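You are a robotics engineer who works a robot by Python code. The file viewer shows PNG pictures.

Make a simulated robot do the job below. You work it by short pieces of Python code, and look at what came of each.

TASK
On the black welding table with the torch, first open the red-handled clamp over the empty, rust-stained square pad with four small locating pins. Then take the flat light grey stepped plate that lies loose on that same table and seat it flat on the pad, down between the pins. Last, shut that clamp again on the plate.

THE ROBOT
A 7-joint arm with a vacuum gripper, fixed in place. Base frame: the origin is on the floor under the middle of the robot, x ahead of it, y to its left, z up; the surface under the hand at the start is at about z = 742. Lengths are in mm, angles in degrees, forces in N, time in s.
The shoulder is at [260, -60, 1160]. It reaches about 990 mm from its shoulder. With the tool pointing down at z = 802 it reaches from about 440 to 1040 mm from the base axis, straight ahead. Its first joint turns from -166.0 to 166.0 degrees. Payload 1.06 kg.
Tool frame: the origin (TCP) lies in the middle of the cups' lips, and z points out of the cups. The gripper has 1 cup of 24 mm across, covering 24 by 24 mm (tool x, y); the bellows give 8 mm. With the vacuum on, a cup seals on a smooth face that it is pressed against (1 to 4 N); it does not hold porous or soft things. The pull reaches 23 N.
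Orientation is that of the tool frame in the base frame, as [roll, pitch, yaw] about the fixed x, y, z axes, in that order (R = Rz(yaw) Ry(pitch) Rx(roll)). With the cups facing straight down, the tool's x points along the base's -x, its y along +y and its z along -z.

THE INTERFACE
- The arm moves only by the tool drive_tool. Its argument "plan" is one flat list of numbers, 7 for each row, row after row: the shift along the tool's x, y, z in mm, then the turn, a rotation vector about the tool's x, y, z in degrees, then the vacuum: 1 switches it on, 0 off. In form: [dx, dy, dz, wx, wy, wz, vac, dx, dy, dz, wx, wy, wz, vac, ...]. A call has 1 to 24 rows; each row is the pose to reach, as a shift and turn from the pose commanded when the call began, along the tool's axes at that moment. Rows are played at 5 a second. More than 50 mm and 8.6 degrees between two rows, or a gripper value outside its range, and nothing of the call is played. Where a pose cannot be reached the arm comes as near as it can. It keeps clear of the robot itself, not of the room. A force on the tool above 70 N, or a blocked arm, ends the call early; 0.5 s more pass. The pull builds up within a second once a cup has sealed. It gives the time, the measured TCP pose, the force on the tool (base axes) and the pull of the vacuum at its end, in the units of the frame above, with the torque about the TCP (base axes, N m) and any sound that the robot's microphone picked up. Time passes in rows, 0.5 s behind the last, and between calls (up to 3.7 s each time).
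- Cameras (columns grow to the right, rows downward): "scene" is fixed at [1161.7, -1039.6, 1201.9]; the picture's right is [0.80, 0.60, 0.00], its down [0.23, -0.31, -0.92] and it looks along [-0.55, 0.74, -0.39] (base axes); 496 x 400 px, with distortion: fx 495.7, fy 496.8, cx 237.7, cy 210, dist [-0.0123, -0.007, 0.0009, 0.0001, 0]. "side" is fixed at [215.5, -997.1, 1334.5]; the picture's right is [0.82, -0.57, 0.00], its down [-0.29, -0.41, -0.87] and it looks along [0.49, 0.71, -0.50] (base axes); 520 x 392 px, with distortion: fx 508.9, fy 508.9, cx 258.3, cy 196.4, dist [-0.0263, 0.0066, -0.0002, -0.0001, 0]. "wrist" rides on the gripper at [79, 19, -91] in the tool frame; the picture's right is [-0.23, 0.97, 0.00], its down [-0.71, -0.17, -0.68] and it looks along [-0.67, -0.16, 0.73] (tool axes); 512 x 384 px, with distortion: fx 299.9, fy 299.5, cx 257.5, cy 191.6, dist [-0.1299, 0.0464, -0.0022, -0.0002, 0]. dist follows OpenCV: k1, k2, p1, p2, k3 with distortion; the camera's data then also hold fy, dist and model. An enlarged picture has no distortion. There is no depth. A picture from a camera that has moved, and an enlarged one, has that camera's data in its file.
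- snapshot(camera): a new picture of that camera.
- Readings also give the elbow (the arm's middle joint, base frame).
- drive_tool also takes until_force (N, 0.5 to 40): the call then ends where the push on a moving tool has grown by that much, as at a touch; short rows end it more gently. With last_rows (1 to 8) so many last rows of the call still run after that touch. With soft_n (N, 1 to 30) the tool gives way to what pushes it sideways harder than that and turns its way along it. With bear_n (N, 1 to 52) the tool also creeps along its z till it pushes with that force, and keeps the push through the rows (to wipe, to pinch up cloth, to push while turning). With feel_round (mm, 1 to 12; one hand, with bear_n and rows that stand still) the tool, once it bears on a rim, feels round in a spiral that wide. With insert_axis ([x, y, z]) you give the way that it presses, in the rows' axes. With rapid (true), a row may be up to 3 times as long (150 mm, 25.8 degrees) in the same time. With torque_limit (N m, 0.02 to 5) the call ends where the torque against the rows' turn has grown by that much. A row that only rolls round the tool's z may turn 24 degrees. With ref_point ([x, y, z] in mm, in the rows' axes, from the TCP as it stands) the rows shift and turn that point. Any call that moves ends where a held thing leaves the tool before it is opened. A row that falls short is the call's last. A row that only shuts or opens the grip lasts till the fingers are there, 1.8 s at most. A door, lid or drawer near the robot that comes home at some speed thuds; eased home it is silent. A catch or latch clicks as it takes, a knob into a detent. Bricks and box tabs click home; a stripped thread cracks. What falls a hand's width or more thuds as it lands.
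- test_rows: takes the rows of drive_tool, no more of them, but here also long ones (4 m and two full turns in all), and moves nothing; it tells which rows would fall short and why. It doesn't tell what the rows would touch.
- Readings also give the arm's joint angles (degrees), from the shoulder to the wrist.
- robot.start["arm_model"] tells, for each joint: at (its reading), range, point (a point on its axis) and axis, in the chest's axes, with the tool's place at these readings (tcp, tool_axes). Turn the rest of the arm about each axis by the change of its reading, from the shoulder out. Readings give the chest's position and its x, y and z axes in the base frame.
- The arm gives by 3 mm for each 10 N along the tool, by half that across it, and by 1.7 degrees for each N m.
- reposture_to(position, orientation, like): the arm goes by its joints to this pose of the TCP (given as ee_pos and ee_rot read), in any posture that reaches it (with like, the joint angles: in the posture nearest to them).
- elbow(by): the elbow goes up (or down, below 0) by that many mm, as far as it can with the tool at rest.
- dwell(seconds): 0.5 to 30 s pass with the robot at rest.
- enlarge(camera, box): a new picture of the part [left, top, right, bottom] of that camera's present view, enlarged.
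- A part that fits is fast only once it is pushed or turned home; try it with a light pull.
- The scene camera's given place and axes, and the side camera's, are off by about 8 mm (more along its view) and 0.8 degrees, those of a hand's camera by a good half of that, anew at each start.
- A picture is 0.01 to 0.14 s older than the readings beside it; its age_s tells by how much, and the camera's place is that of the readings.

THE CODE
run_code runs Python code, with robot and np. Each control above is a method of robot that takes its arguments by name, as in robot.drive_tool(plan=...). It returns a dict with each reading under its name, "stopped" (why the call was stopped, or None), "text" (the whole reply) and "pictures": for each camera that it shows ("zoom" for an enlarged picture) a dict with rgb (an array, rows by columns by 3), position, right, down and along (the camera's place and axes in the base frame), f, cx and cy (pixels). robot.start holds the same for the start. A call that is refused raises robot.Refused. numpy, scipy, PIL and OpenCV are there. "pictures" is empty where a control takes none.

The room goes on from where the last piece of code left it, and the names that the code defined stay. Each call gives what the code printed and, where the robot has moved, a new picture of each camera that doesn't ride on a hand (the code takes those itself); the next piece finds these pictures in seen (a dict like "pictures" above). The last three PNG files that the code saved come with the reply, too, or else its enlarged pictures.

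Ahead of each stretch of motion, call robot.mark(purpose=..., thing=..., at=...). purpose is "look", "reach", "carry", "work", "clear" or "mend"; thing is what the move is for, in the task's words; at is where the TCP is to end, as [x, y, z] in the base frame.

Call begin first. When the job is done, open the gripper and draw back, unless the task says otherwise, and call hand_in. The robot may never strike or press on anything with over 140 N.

Request:
begin()

```text
The code runs in /workdir/runs/start0.
clock: 0.0
ee_pos: [452.8, -380.0, 1107.2]
ee_rot: [-180.0, 0.1, -180.0]
wrist_force: [0.5, -0.5, 0.6]
torque: [0.0, 0.02, -0.02]
pull: 0.1
joint angles: [48.3, 8.6, -0.2, 131.5, 0.1, 39.9, -48.6]
elbow: [328.8, -135.4, 1563.3]
chest position: [260.7, -1.6, 1159.3]
chest axes: [[1.0, 0.0004, -0.0009], [-0.0004, 1.0, 0.0007], [0.0009, -0.0007, 1.0]]
at 0 s; pictures: scene, side
```

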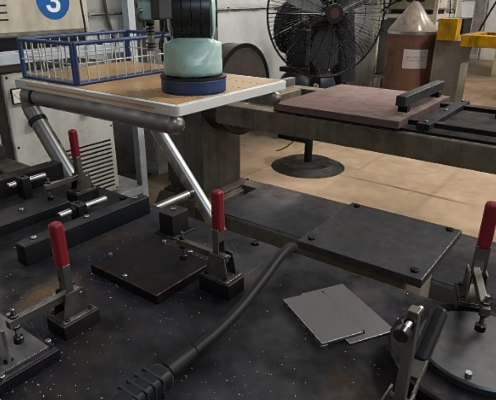

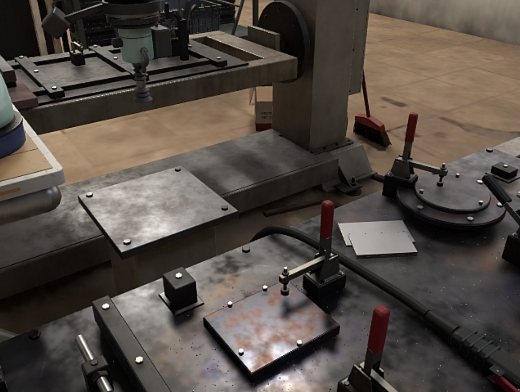

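```python
from PIL import Image
import cv2
print({k:(v if k not in ('pictures','text') else '') for k,v in robot.start.items()})
P=robot.start['pictures']
for k,v in P.items(): print(k,{a:b for a,b in v.items() if a!='rgb'})
def save(p,name,s=1):
    im=Image.fromarray(p['rgb'].astype(np.uint8))
    if s!=1: im=im.resize((int(im.width*s),int(im.height*s)),Image.LANCZOS)
    im.save(name)
z1=robot.enlarge(camera='side',box=[190,190,370,390])['pictures']['zoom']
z2=robot.enlarge(camera='scene',box=[80,170,260,320])['pictures']['zoom']
w=robot.snapshot(camera='wrist')['pictures']['wrist']
for v in (z1,z2,w): print(v['rgb'].shape,{a:b for a,b in v.items() if a!='rgb'})
save(z1,'a.png');save(z2,'b.png');save(w,'c.png',2)
```

```text
{'stopped': None, 'text': '', 'clock': 0.0, 'ee_pos': [452.8, -380.0, 1107.2], 'ee_rot': [-180.0, 0.1, -180.0], 'wrist_force': [0.5, -0.5, 0.6], 'torque': [0.0, 0.02, -0.02], 'pull': 0.1, 'joint angles': [48.3, 8.6, -0.2, 131.5, 0.1, 39.9, -48.6], 'elbow': [328.8, -135.4, 1563.3], 'chest position': [260.7, -1.6, 1159.3], 'chest axes': [[1.0, 0.0004, -0.0009], [-0.0004, 1.0, 0.0007], [0.0009, -0.0007, 1.0]], 'pictures': '', 'arm_model': {'at': [48.29, 8.57, -0.23, 131.52, 0.05, 39.9, -48.58], 'range': [[-164.0, 164.0], [-84.0, 118.0], [-147.0, 147.0], [2.0, 147.0], [-164.0, 164.0], [-115.0, 115.0], [-172.0, 172.0]], 'point': [[-0.9, -59.3, -149.4], [-1.0, -59.2, 0.6], [11.2, -72.9, 123.3], [65.5, -134.2, 403.6], [135.5, -213.4, 339.1], [190.4, -378.5, 148.0], [190.5, -378.5, 78.0]], 'axis': [[0.0009, -0.0007, -1.0], [0.7465, 0.6653, 0.0002], [0.0983, -0.1106, 0.989], [0.7492, 0.6624, -0.0004], [0.4253, -0.4815, -0.7664], [0.7496, 0.6619, 0.0002], [0.0009, -0.0008, -1.0]], 'slides': [False, False, False, False, False, False, False], 'tcp': [190.6,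 -378.6, -50.0], 'tool_axes': [[-1.0, -0.0004, -0.0009], [-0.0004, 1.0, -0.0008], [0.0009, -0.0008, -1.0]]}}
scene {'position': array([ 1161.7, -1039.6,  1201.9]), 'right': array([0.7994, 0.6008, 0.    ]), 'down': array([ 0.2336, -0.3109, -0.9213]), 'along': array([-0.5535,  0.7365, -0.3889]), 'f': 495.7, 'cx': 237.7, 'cy': 210.0, 'fy': 496.8, 'dist': array([-0.0123, -0.007 ,  0.0009,  0.0001,  0.    ]), 'model': 'radial', 'age_s': 0.032}
wrist {'position': array([ 373. , -360.6, 1198.5]), 'right': array([0.2359, 0.9717, 0.0022]), 'down': array([ 0.7089, -0.1736,  0.6836]), 'along': array([ 0.6647, -0.1597, -0.7298]), 'f': 299.9, 'cx': 257.5, 'cy': 191.6, 'fy': 299.5, 'dist': array([-0.1299,  0.0464, -0.0022, -0.0002,  0.    ]), 'model': 'radial', 'age_s': 0.023}
side {'position': array([ 215.5, -997.1, 1334.5]), 'right': array([ 0.8207, -0.5713,  0.    ]), 'down': array([-0.2861, -0.4109, -0.8656]), 'along': array([ 0.4946,  0.7104, -0.5007]), 'f': 508.9, 'cx': 258.3, 'cy': 196.4, 'fy': 508.9, 'dist': array([-0.0263,  0.0066, -0.0002, -0.0001,  0.    ]), 'model': 'radial', 'age_s': 0.045}
(392, 520, 3) {'position': array([ 215.5, -997.1, 1334.5]), 'right': array([ 0.8207, -0.5713,  0.    ]), 'down': array([-0.2861, -0.4109, -0.8656]), 'along': array([ 0.4946,  0.7104, -0.5007]), 'f': 991.4, 'cx': 217.5, 'cy': 12.3, 'age_s': 0.045}
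(394, 496, 3) {'position': array([ 1161.7, -1039.6,  1201.9]), 'right': array([0.7994, 0.6008, 0.    ]), 'down': array([ 0.2336, -0.3109, -0.9213]), 'along': array([-0.5535,  0.7365, -0.3889]), 'f': 1304.1, 'cx': 426.4, 'cy': 105.2, 'age_s': 0.032}
(384, 512, 3) {'position': array([ 373. , -360.6, 1198.5]), 'right': array([0.2359, 0.9717, 0.0022]), 'down': array([ 0.7089, -0.1736,  0.6836]), 'along': array([ 0.6647, -0.1597, -0.7298]), 'f': 299.9, 'cx': 257.5, 'cy': 191.6, 'fy': 299.5, 'dist': array([-0.1299,  0.0464, -0.0022, -0.0002,  0.    ]), 'model': 'radial', 'age_s': 0.023}
at 0 s; pictures: a.png, b.png, c.png
```

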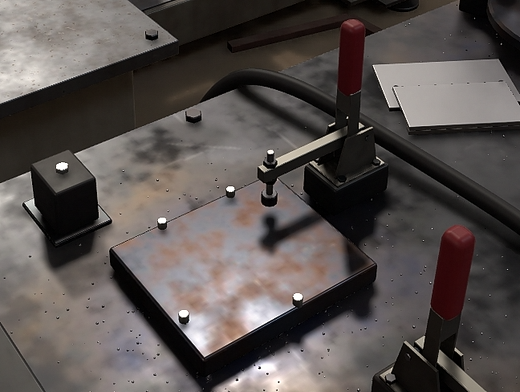

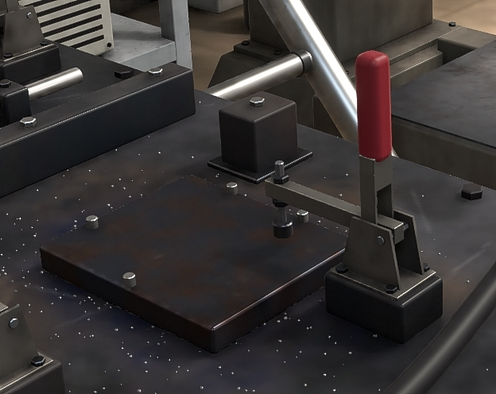

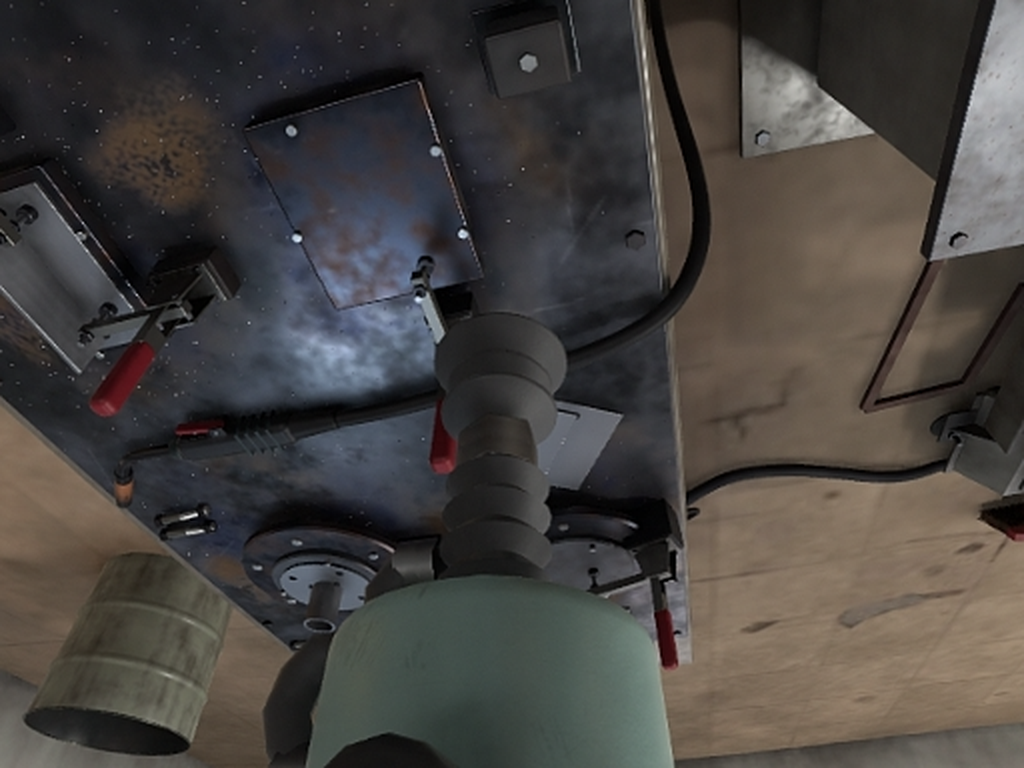

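```python
def ray(p,u,v):
    fy=p.get('fy',p['f'])
    if 'dist' in p:
        K=np.array([[p['f'],0,p['cx']],[0,fy,p['cy']],[0,0,1]])
        x,y=cv2.undistortPoints(np.array([[[u,v]]],float),K,np.array(p['dist'],float))[0,0]
    else: x,y=(u-p['cx'])/p['f'],(v-p['cy'])/fy
    d=np.array(p['along'])+x*np.array(p['right'])+y*np.array(p['down'])
    return np.array(p['position'],float),d/np.linalg.norm(d)
def proj(p,X):
    X=np.atleast_2d(X)-np.array(p['position'])
    x=X@np.array(p['right'])/(X@np.array(p['along']));y=X@np.array(p['down'])/(X@np.array(p['along']))
    if 'dist' in p:
        k1,k2,p1,p2,k3=p['dist'];r=x*x+y*y;s=1+k1*r+k2*r*r+k3*r**3
        x,y=x*s+2*p1*x*y+p2*(r+2*x*x),y*s+p1*(r+2*y*y)+2*p2*x*y
    return np.c_[p['f']*x+p['cx'],p.get('fy',p['f'])*y+p['cy']]
def tri(*rs):
    A=np.zeros((3,3));b=np.zeros(3)
    for o,d in rs:
        M=np.eye(3)-np.outer(d,d);A+=M;b+=M@o
    X=np.linalg.solve(A,b)
    return X.round(1),[round(float(np.linalg.norm(np.cross(X-o,d))),1) for o,d in rs]
def onz(p,u,v,z):
    o,d=ray(p,u,v);return o+d*(z-o[2])/d[2]
def zoom(c,box): return robot.enlarge(camera=c,box=[int(b) for b in box])['pictures']['zoom']
Z={}
Z['side_clamp']=zoom('side',[255,192,385,312]);Z['scene_clamp']=zoom('scene',[160,183,270,303]);Z['w_pad']=zoom('wrist',[110,25,270,185])
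save(Z['side_clamp'],'a.png',2);save(Z['scene_clamp'],'b.png',2);save(Z['w_pad'],'c.png',2)
```

```text
at 0 s; pictures: a.png, b.png, c.png
```

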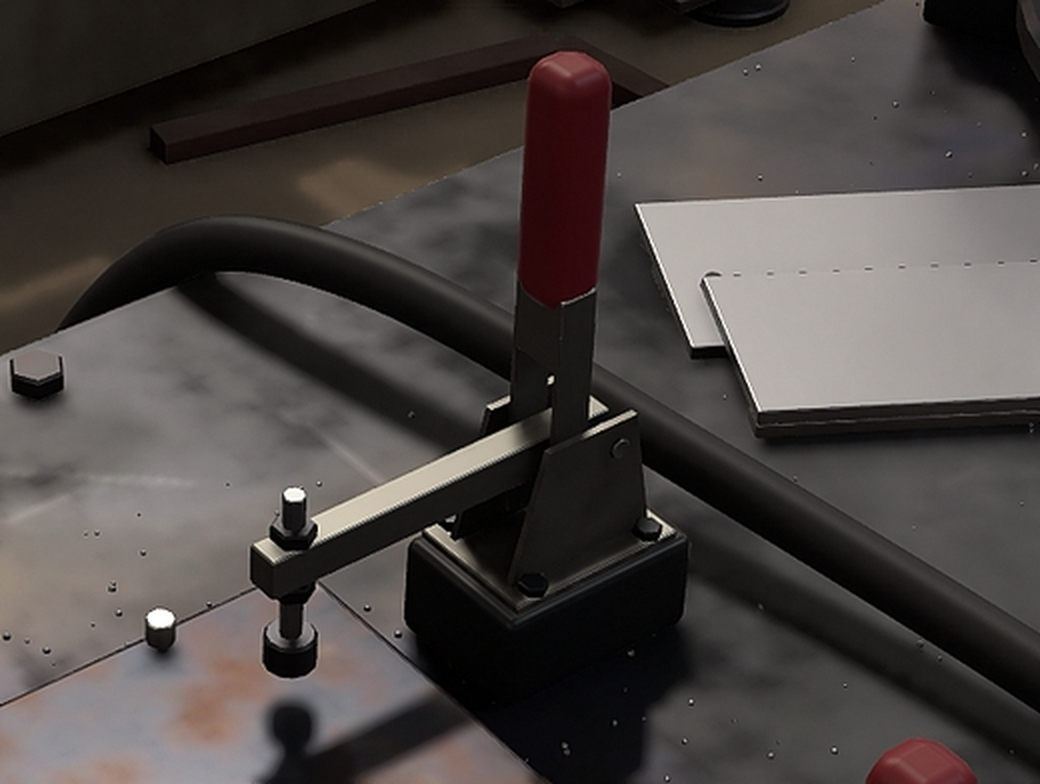

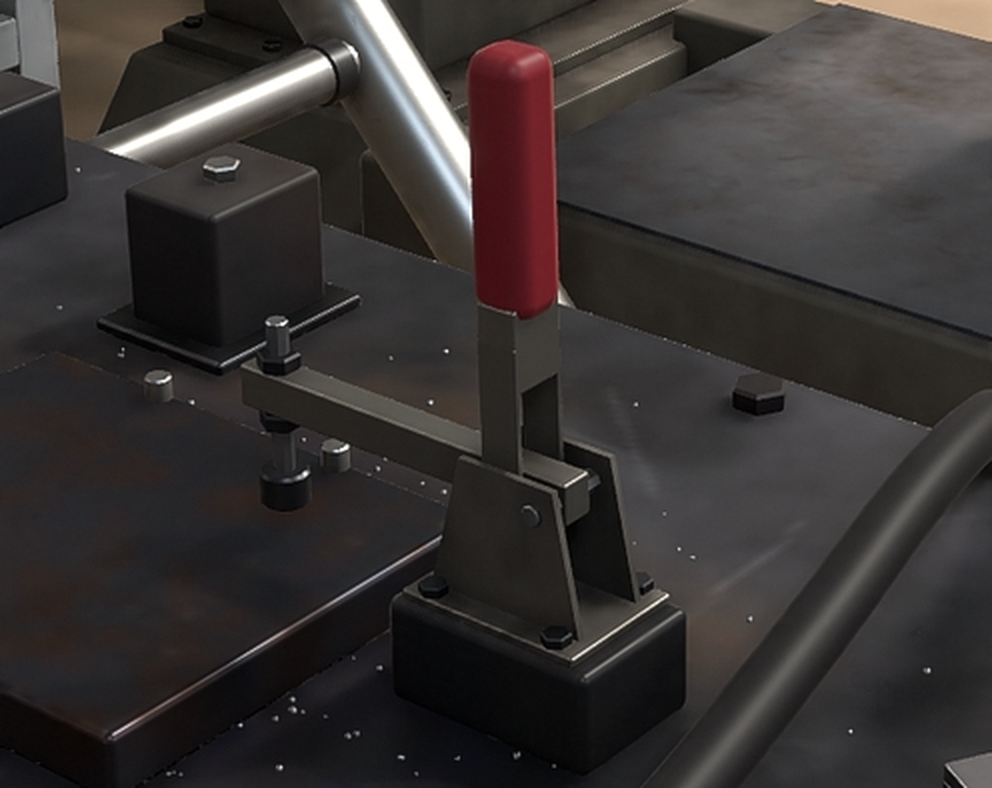

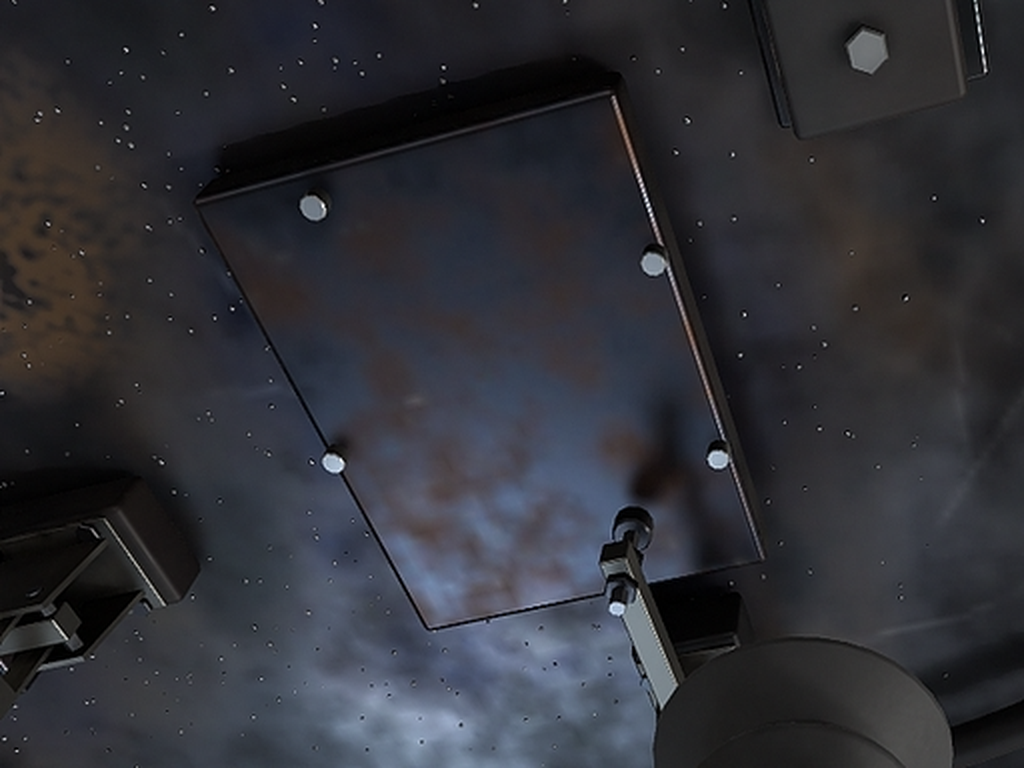

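```python
Z['side_plate']=zoom('side',[330,205,425,275]);Z['scene_plate']=zoom('scene',[275,270,400,360]);Z['w_plate']=zoom('wrist',[245,185,330,255])
save(Z['side_plate'],'a.png',2);save(Z['scene_plate'],'b.png',2);save(Z['w_plate'],'c.png',2)
```

```text
at 0 s; pictures: a.png, b.png, c.png
```

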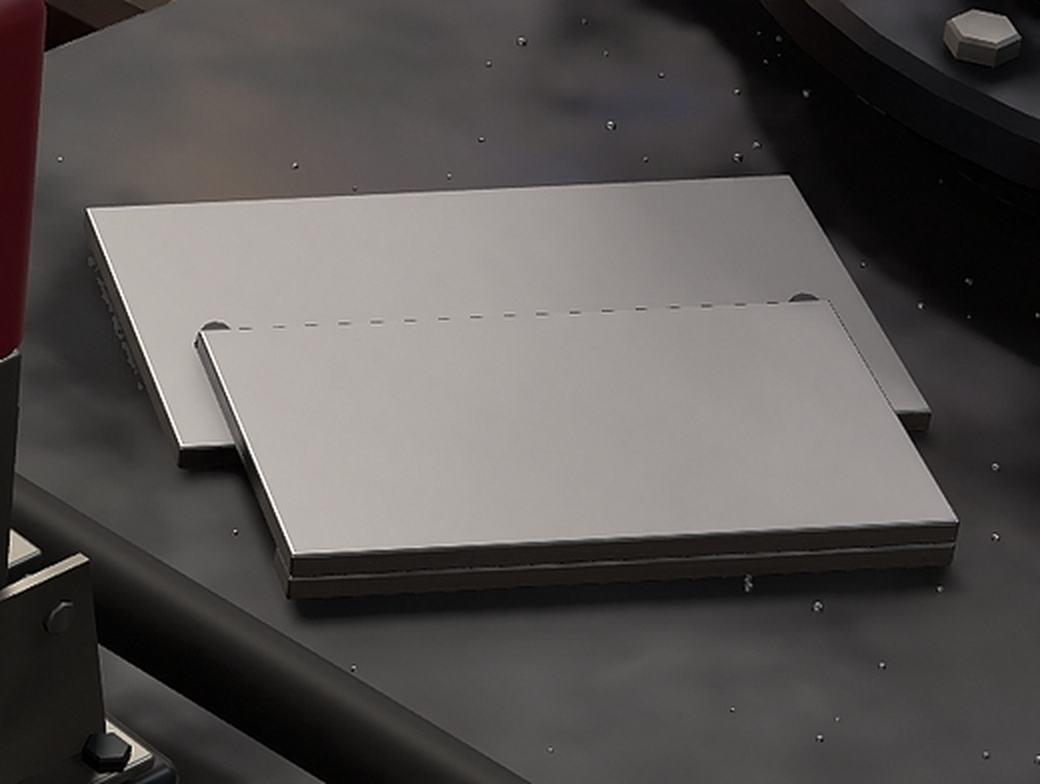

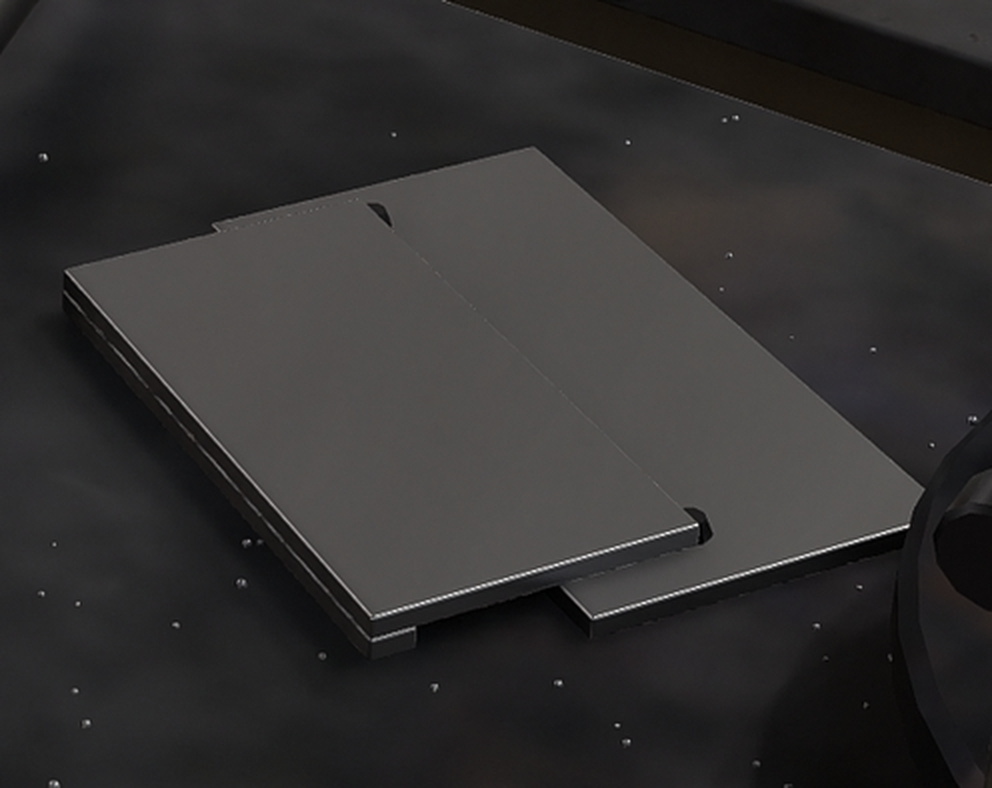

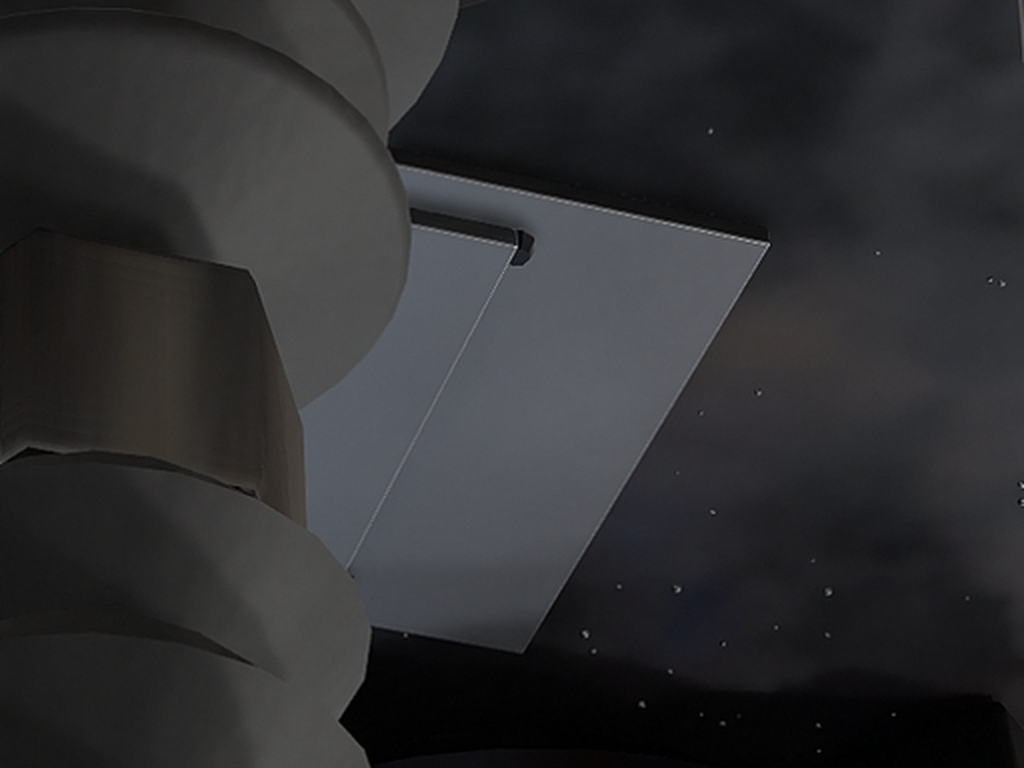

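```python
Z['side_pad']=zoom('side',[195,270,345,385]);Z['scene_pad']=zoom('scene',[85,215,225,315]);Z['w_top']=zoom('wrist',[200,0,360,140])
save(Z['side_pad'],'a.png',2);save(Z['scene_pad'],'b.png',2);save(Z['w_top'],'c.png',2)
for k,v in Z.items(): print(k,v['f'],v['cx'],v['cy'],v['rgb'].shape)
```

```text
side_clamp 1655.9 58.5 14.3 (392, 520, 3)
scene_clamp 1632.2 322.6 88.7 (394, 496, 3)
w_pad 675.6 418.0 398.8 (384, 512, 3)
side_plate 2770.6 -390.7 -42.4 (392, 520, 3)
scene_plate 1961.1 -147.6 -217.7 (394, 496, 3)
w_plate 1620.6 91.2 35.7 (384, 512, 3)
side_pad 1720.3 220.1 -248.9 (392, 520, 3)
scene_pad 1753.5 540.9 2.8 (394, 496, 3)
w_top 761.0 194.6 515.4 (384, 512, 3)
at 0 s; pictures: a.png, b.png, c.png
```

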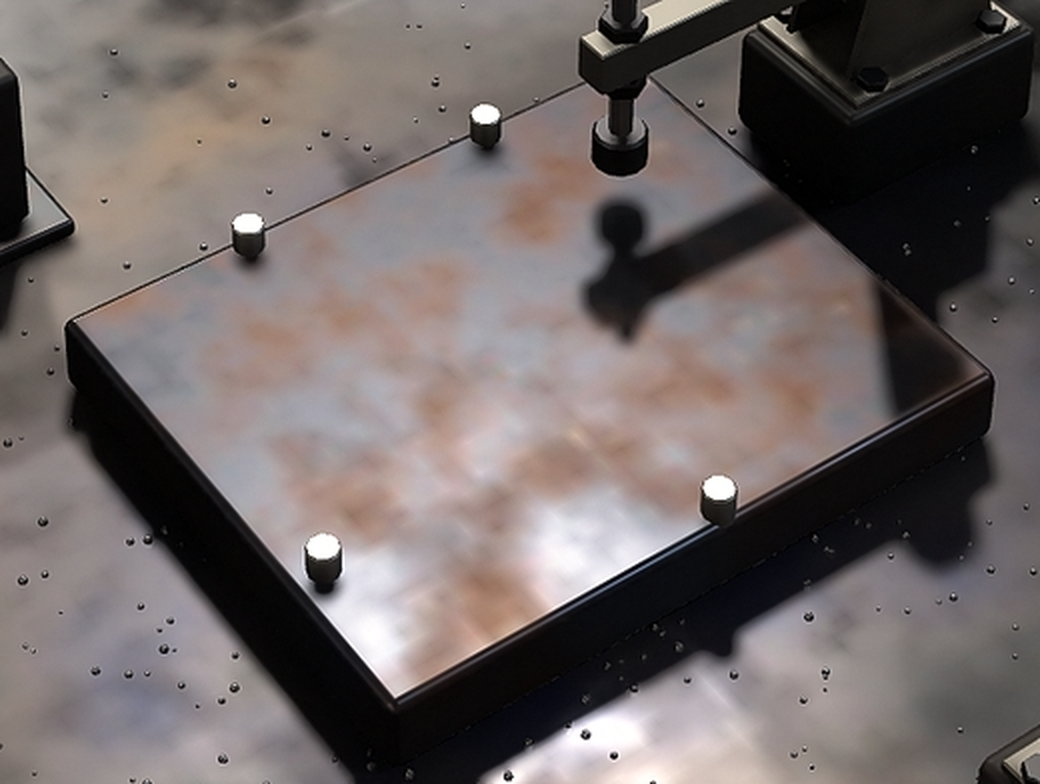

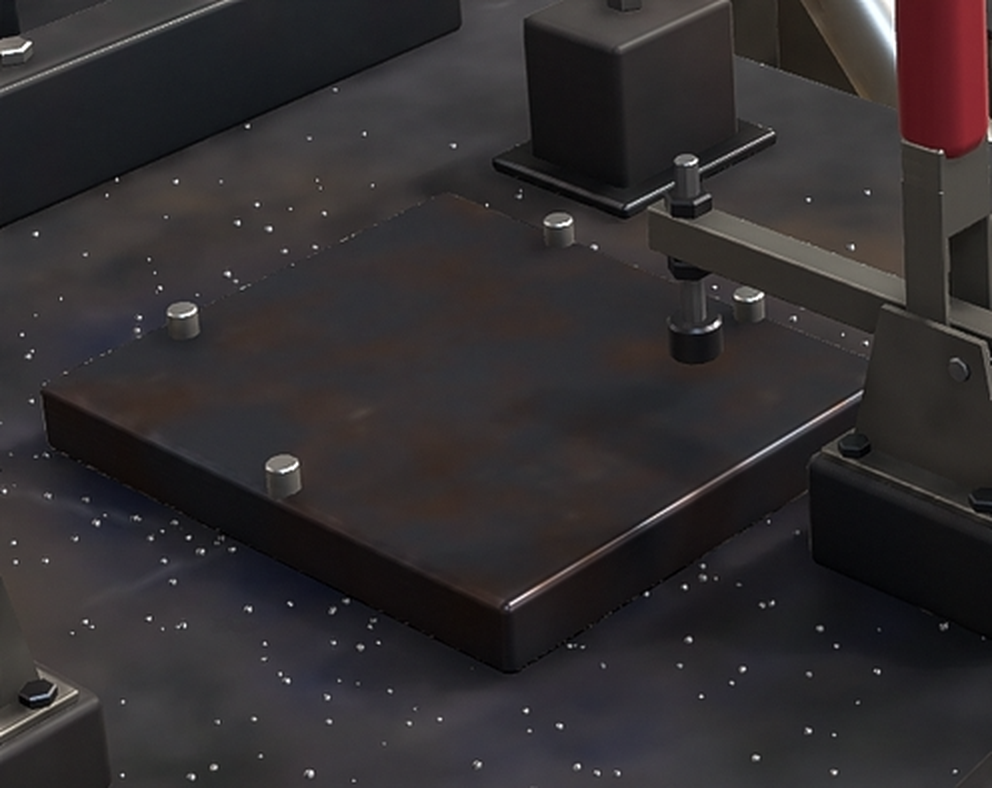

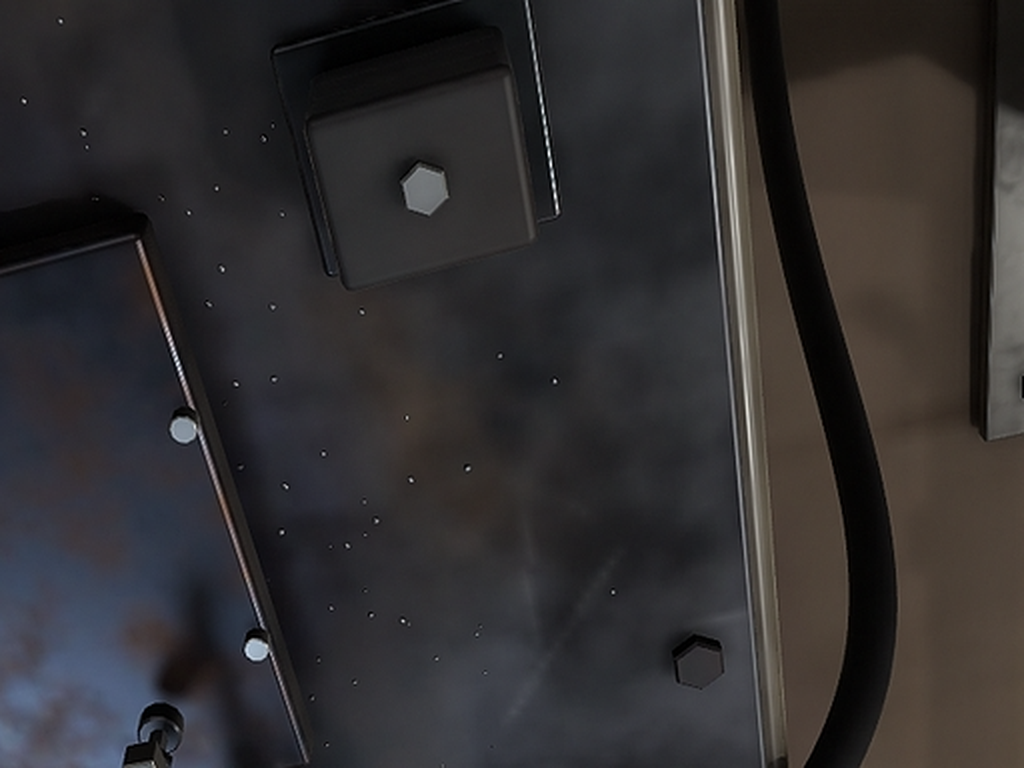

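```python
def h(U,V,s=2): return ((U+.5)/s-.5,(V+.5)/s-.5)
Z['z1']=z1
OBS={
'A':[('side_pad',248,222),('scene_pad',558,220),('w_pad',652,263)],
'B':[('side_pad',485,113),('scene_pad',748,294),('w_pad',717,458)],
'C':[('side_pad',323,546),('scene_pad',181,310),('w_pad',313,208)],
'D':[('side_pad',718,488),('scene_pad',282,463),('w_pad',333,462)],
'sp':[('side_clamp',294,494),('scene_pad',686,160),('w_pad',617,608)],
'bb':[('scene_clamp',221,163),('w_top',424,189),('z1',124.5,333)],
'tb':[('side_clamp',36,364),('scene_clamp',758,385),('w_top',699,665)],
'L1':[('side_plate',87,209),('scene_plate',535,147),('w_plate',768,243)],
'L2':[('side_plate',790,176),('w_plate',523,653)],
'L3':[('side_plate',931,412),('scene_plate',592,618)],
'L4':[('side_plate',180,448),('scene_plate',213,224)],
'U1':[('side_plate',201,333),('scene_plate',365,199),('w_plate',517,246)],
'U2':[('side_plate',829,300),('scene_plate',698,524)],
'U3':[('side_plate',958,521),('scene_plate',373,618)],
'U4':[('side_plate',293,556),('scene_plate',66,271)],
'piv':[('side_clamp',621,448),('scene_clamp',530,517)],
'htop':[('side_clamp',570,66),('scene_clamp',511,52)],
'b1':[('side_clamp',532,581),('scene_clamp',432,582)],
'b2':[('side_clamp',649,525),('scene_clamp',556,633)],
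'pc1':[('side_pad',397,702),('scene_pad',43,390),('w_pad',198,204)],
'pc2':[('side_pad',990,372),('scene_pad',508,606),('w_pad',429,629)],
'pc4':[('side_pad',70,321),('scene_pad',445,192),('w_pad',614,93)],
}
for k,o in OBS.items(): print(k,*tri(*[ray(Z[c],*h(u,v)) for c,u,v in o]))
Z['side_grip']=zoom('side',[85,0,205,110]);save(Z['side_grip'],'a.png',2)
Z['w_cup']=zoom('wrist',[190,140,320,300]);save(Z['w_cup'],'b.png',2)
print(proj(Z['side_grip'],robot.start['ee_pos'])*2+.5,proj(Z['w_cup'],robot.start['ee_pos'])*2+.5)
Z['scene_mech']=zoom('scene',[190,235,255,295]);save(Z['scene_mech'],'c.png',2)
```

```text
A [ 531.6 -452.   775.2] [6.4, 10.5, 10.0]
B [ 601.7 -452.6  774.6] [5.5, 10.1, 9.6]
C [ 490.3 -546.9  775.8] [7.2, 10.1, 9.4]
D [ 570.2 -582.9  775.4] [6.3, 10.0, 9.1]
sp [ 616.8 -488.4  831. ] [4.9, 9.9, 9.0]
bb [ 482.1 -372.   802.5] [11.0, 10.2, 7.1]
tb [ 652.9 -317.7  753.8] [5.2, 9.8, 9.2]
L1 [ 863.3 -354.   751.6] [3.6, 8.6, 7.4]
L2 [ 983.2 -426.8  748.6] [3.0, 3.0]
L3 [ 944.8 -492.7  754.8] [4.7, 4.7]
L4 [ 826.  -421.6  754.5] [5.4, 5.4]
U1 [ 847.  -402.2  756.5] [3.6, 9.0, 7.5]
U2 [ 951.2 -462.5  760.1] [4.6, 4.6]
U3 [ 916.4 -521.7  759.7] [4.6, 4.6]
U4 [ 814.6 -461.2  759.3] [5.3, 5.3]
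piv [ 718.5 -501.3  813.2] [5.6, 5.6]
htop [ 704.  -487.1  926.4] [5.2, 5.2]
b1 [ 688.  -503.7  785.4] [5.9, 5.9]
b2 [ 728.3 -504.3  785.6] [5.7, 5.7]
pc1 [ 482.9 -584.9  767.7] [7.3, 9.2, 9.3]
pc2 [ 649.  -586.1  767.4] [5.4, 9.7, 8.8]
pc4 [ 483.6 -448.6  768. ] [7.4, 10.5, 9.6]
[[477.5598971  725.06978494]] [[521.69496116 216.70390623]]
at 0 s; pictures: a.png, b.png, c.png
```

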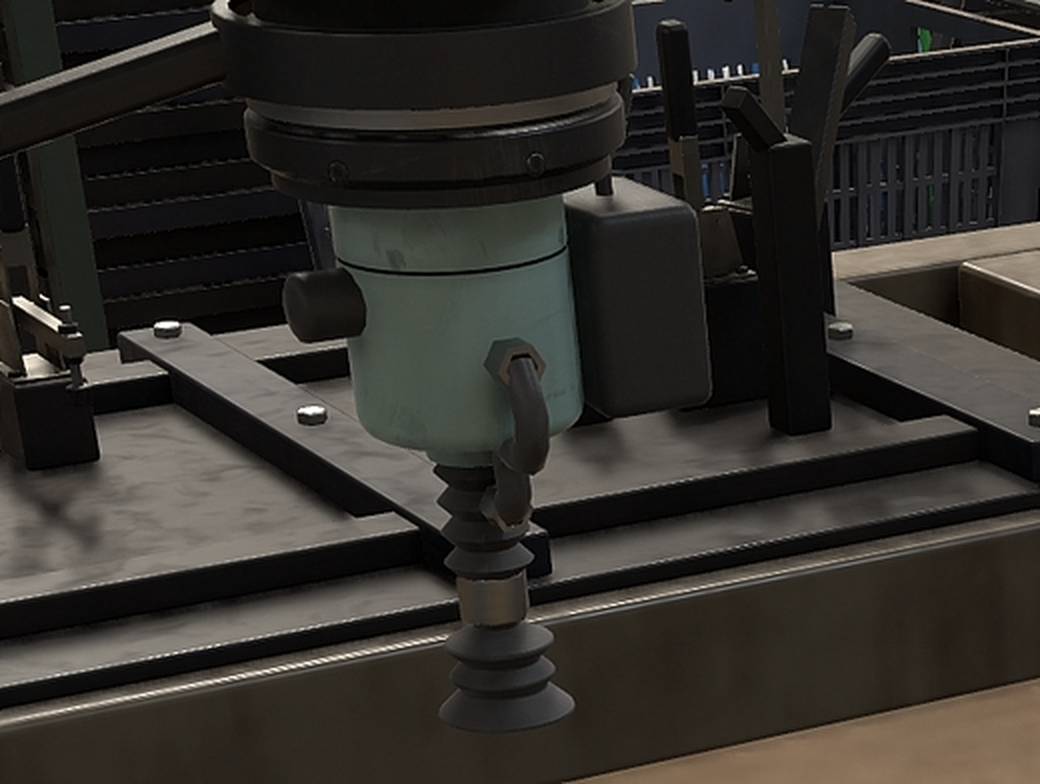

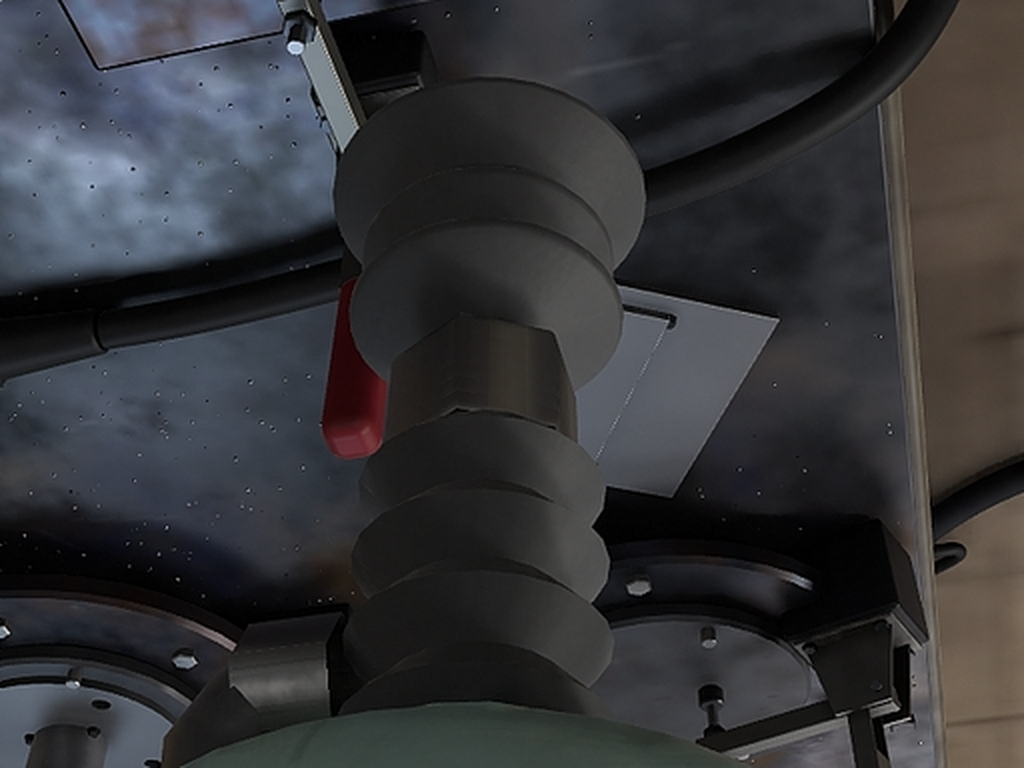

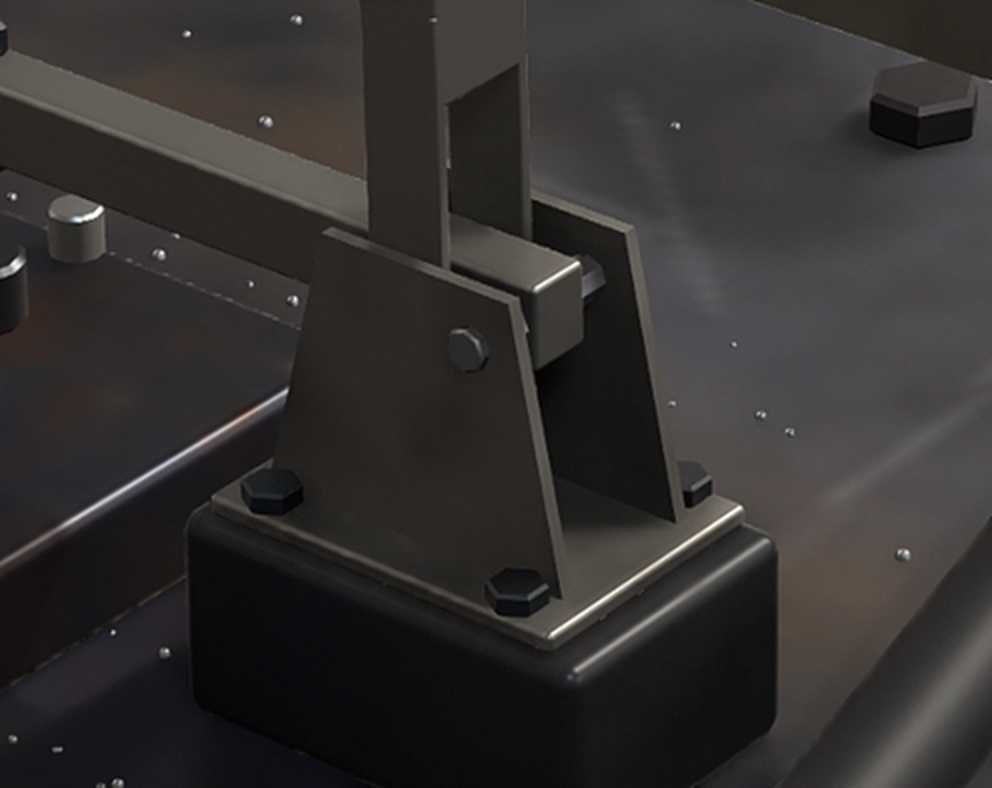

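```python
Z['scene_o']=zoom('scene',[370,280,496,400]);save(Z['scene_o'],'a.png',2)
Z['side_o']=zoom('side',[375,105,520,235]);save(Z['side_o'],'b.png',2)
Z['w_o']=zoom('wrist',[0,95,135,215]);save(Z['w_o'],'c.png',2)
```

```text
at 0 s; pictures: a.png, b.png, c.png
```

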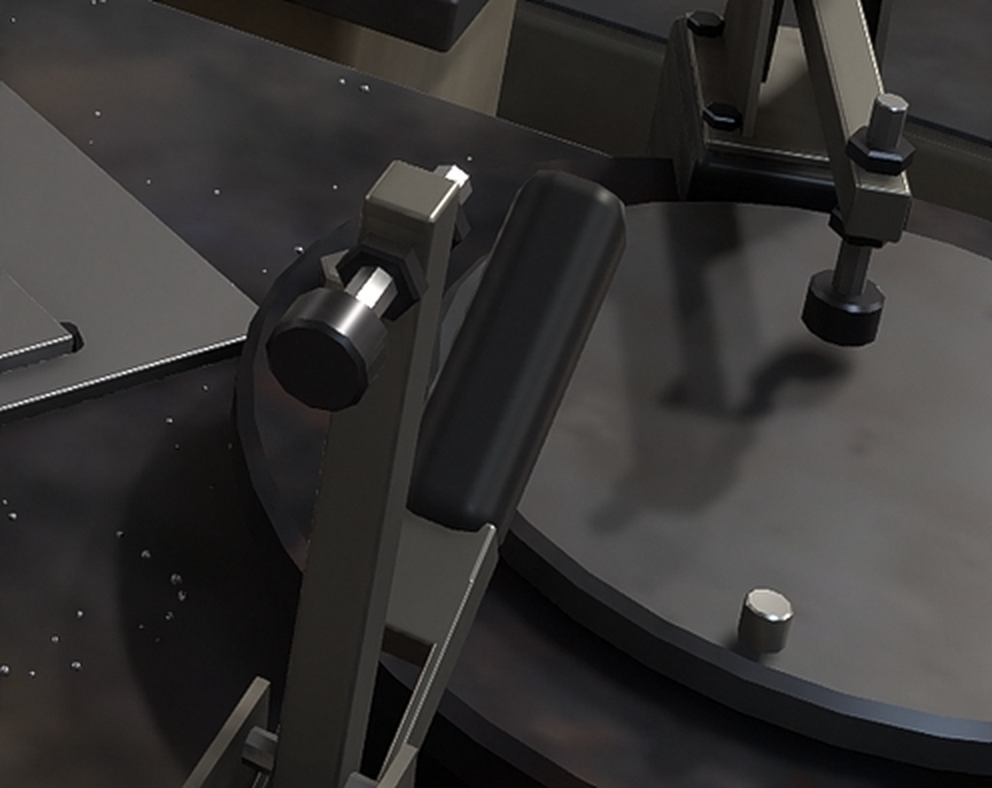

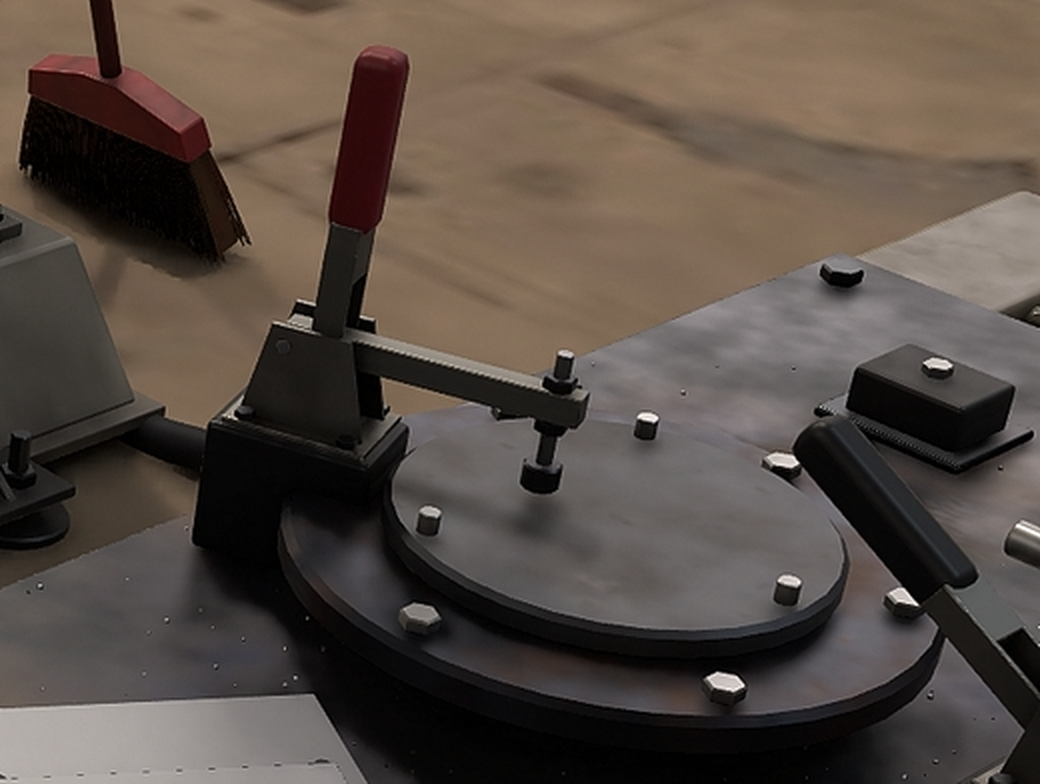

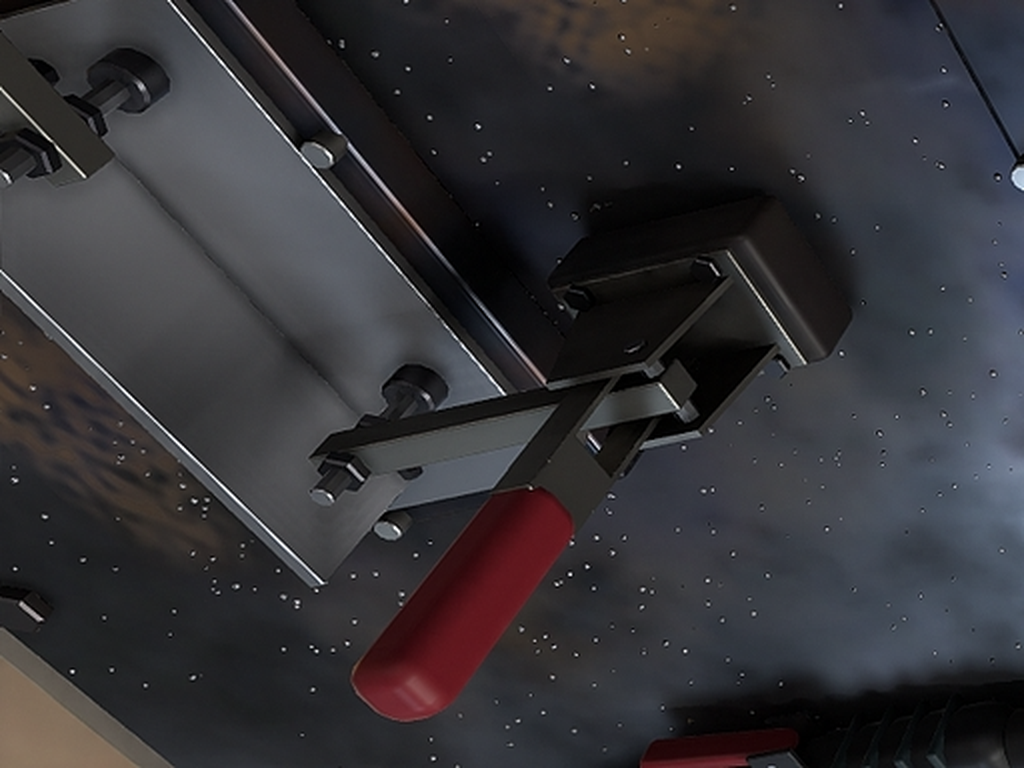

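```python
from scipy.spatial.transform import Rotation as Ro
from scipy.optimize import least_squares
from scipy.ndimage import map_coordinates
def Rof(r): return Ro.from_euler('xyz',r['ee_rot'],degrees=True).as_matrix()
# cup outline in wrist picture
g=Z['w_cup']['rgb'].astype(float)
im=Image.fromarray(np.clip((g[20:160,150:340]/255)**0.6*255*1.4,0,255).astype(np.uint8)).resize((190*5,140*5),Image.BICUBIC);im.save('a.png')
g=Z['side_grip']['rgb'].astype(float)
im=Image.fromarray(np.clip((g[270:390,190:320]/255)**0.6*255*1.4,0,255).astype(np.uint8)).resize((130*6,120*6),Image.BICUBIC);im.save('b.png')
Z['side_mech']=zoom('side',[272,238,352,308])
def saveg(p,name,s=2,gam=.55,k=1.2):
    g=p['rgb'].astype(float);Image.fromarray(np.clip((g/255)**gam*255*k,0,255).astype(np.uint8)).resize((g.shape[1]*s,g.shape[0]*s),Image.BICUBIC).save(name)
saveg(Z['side_mech'],'c.png')
```

```text
at 0 s; pictures: a.png, b.png, c.png
```

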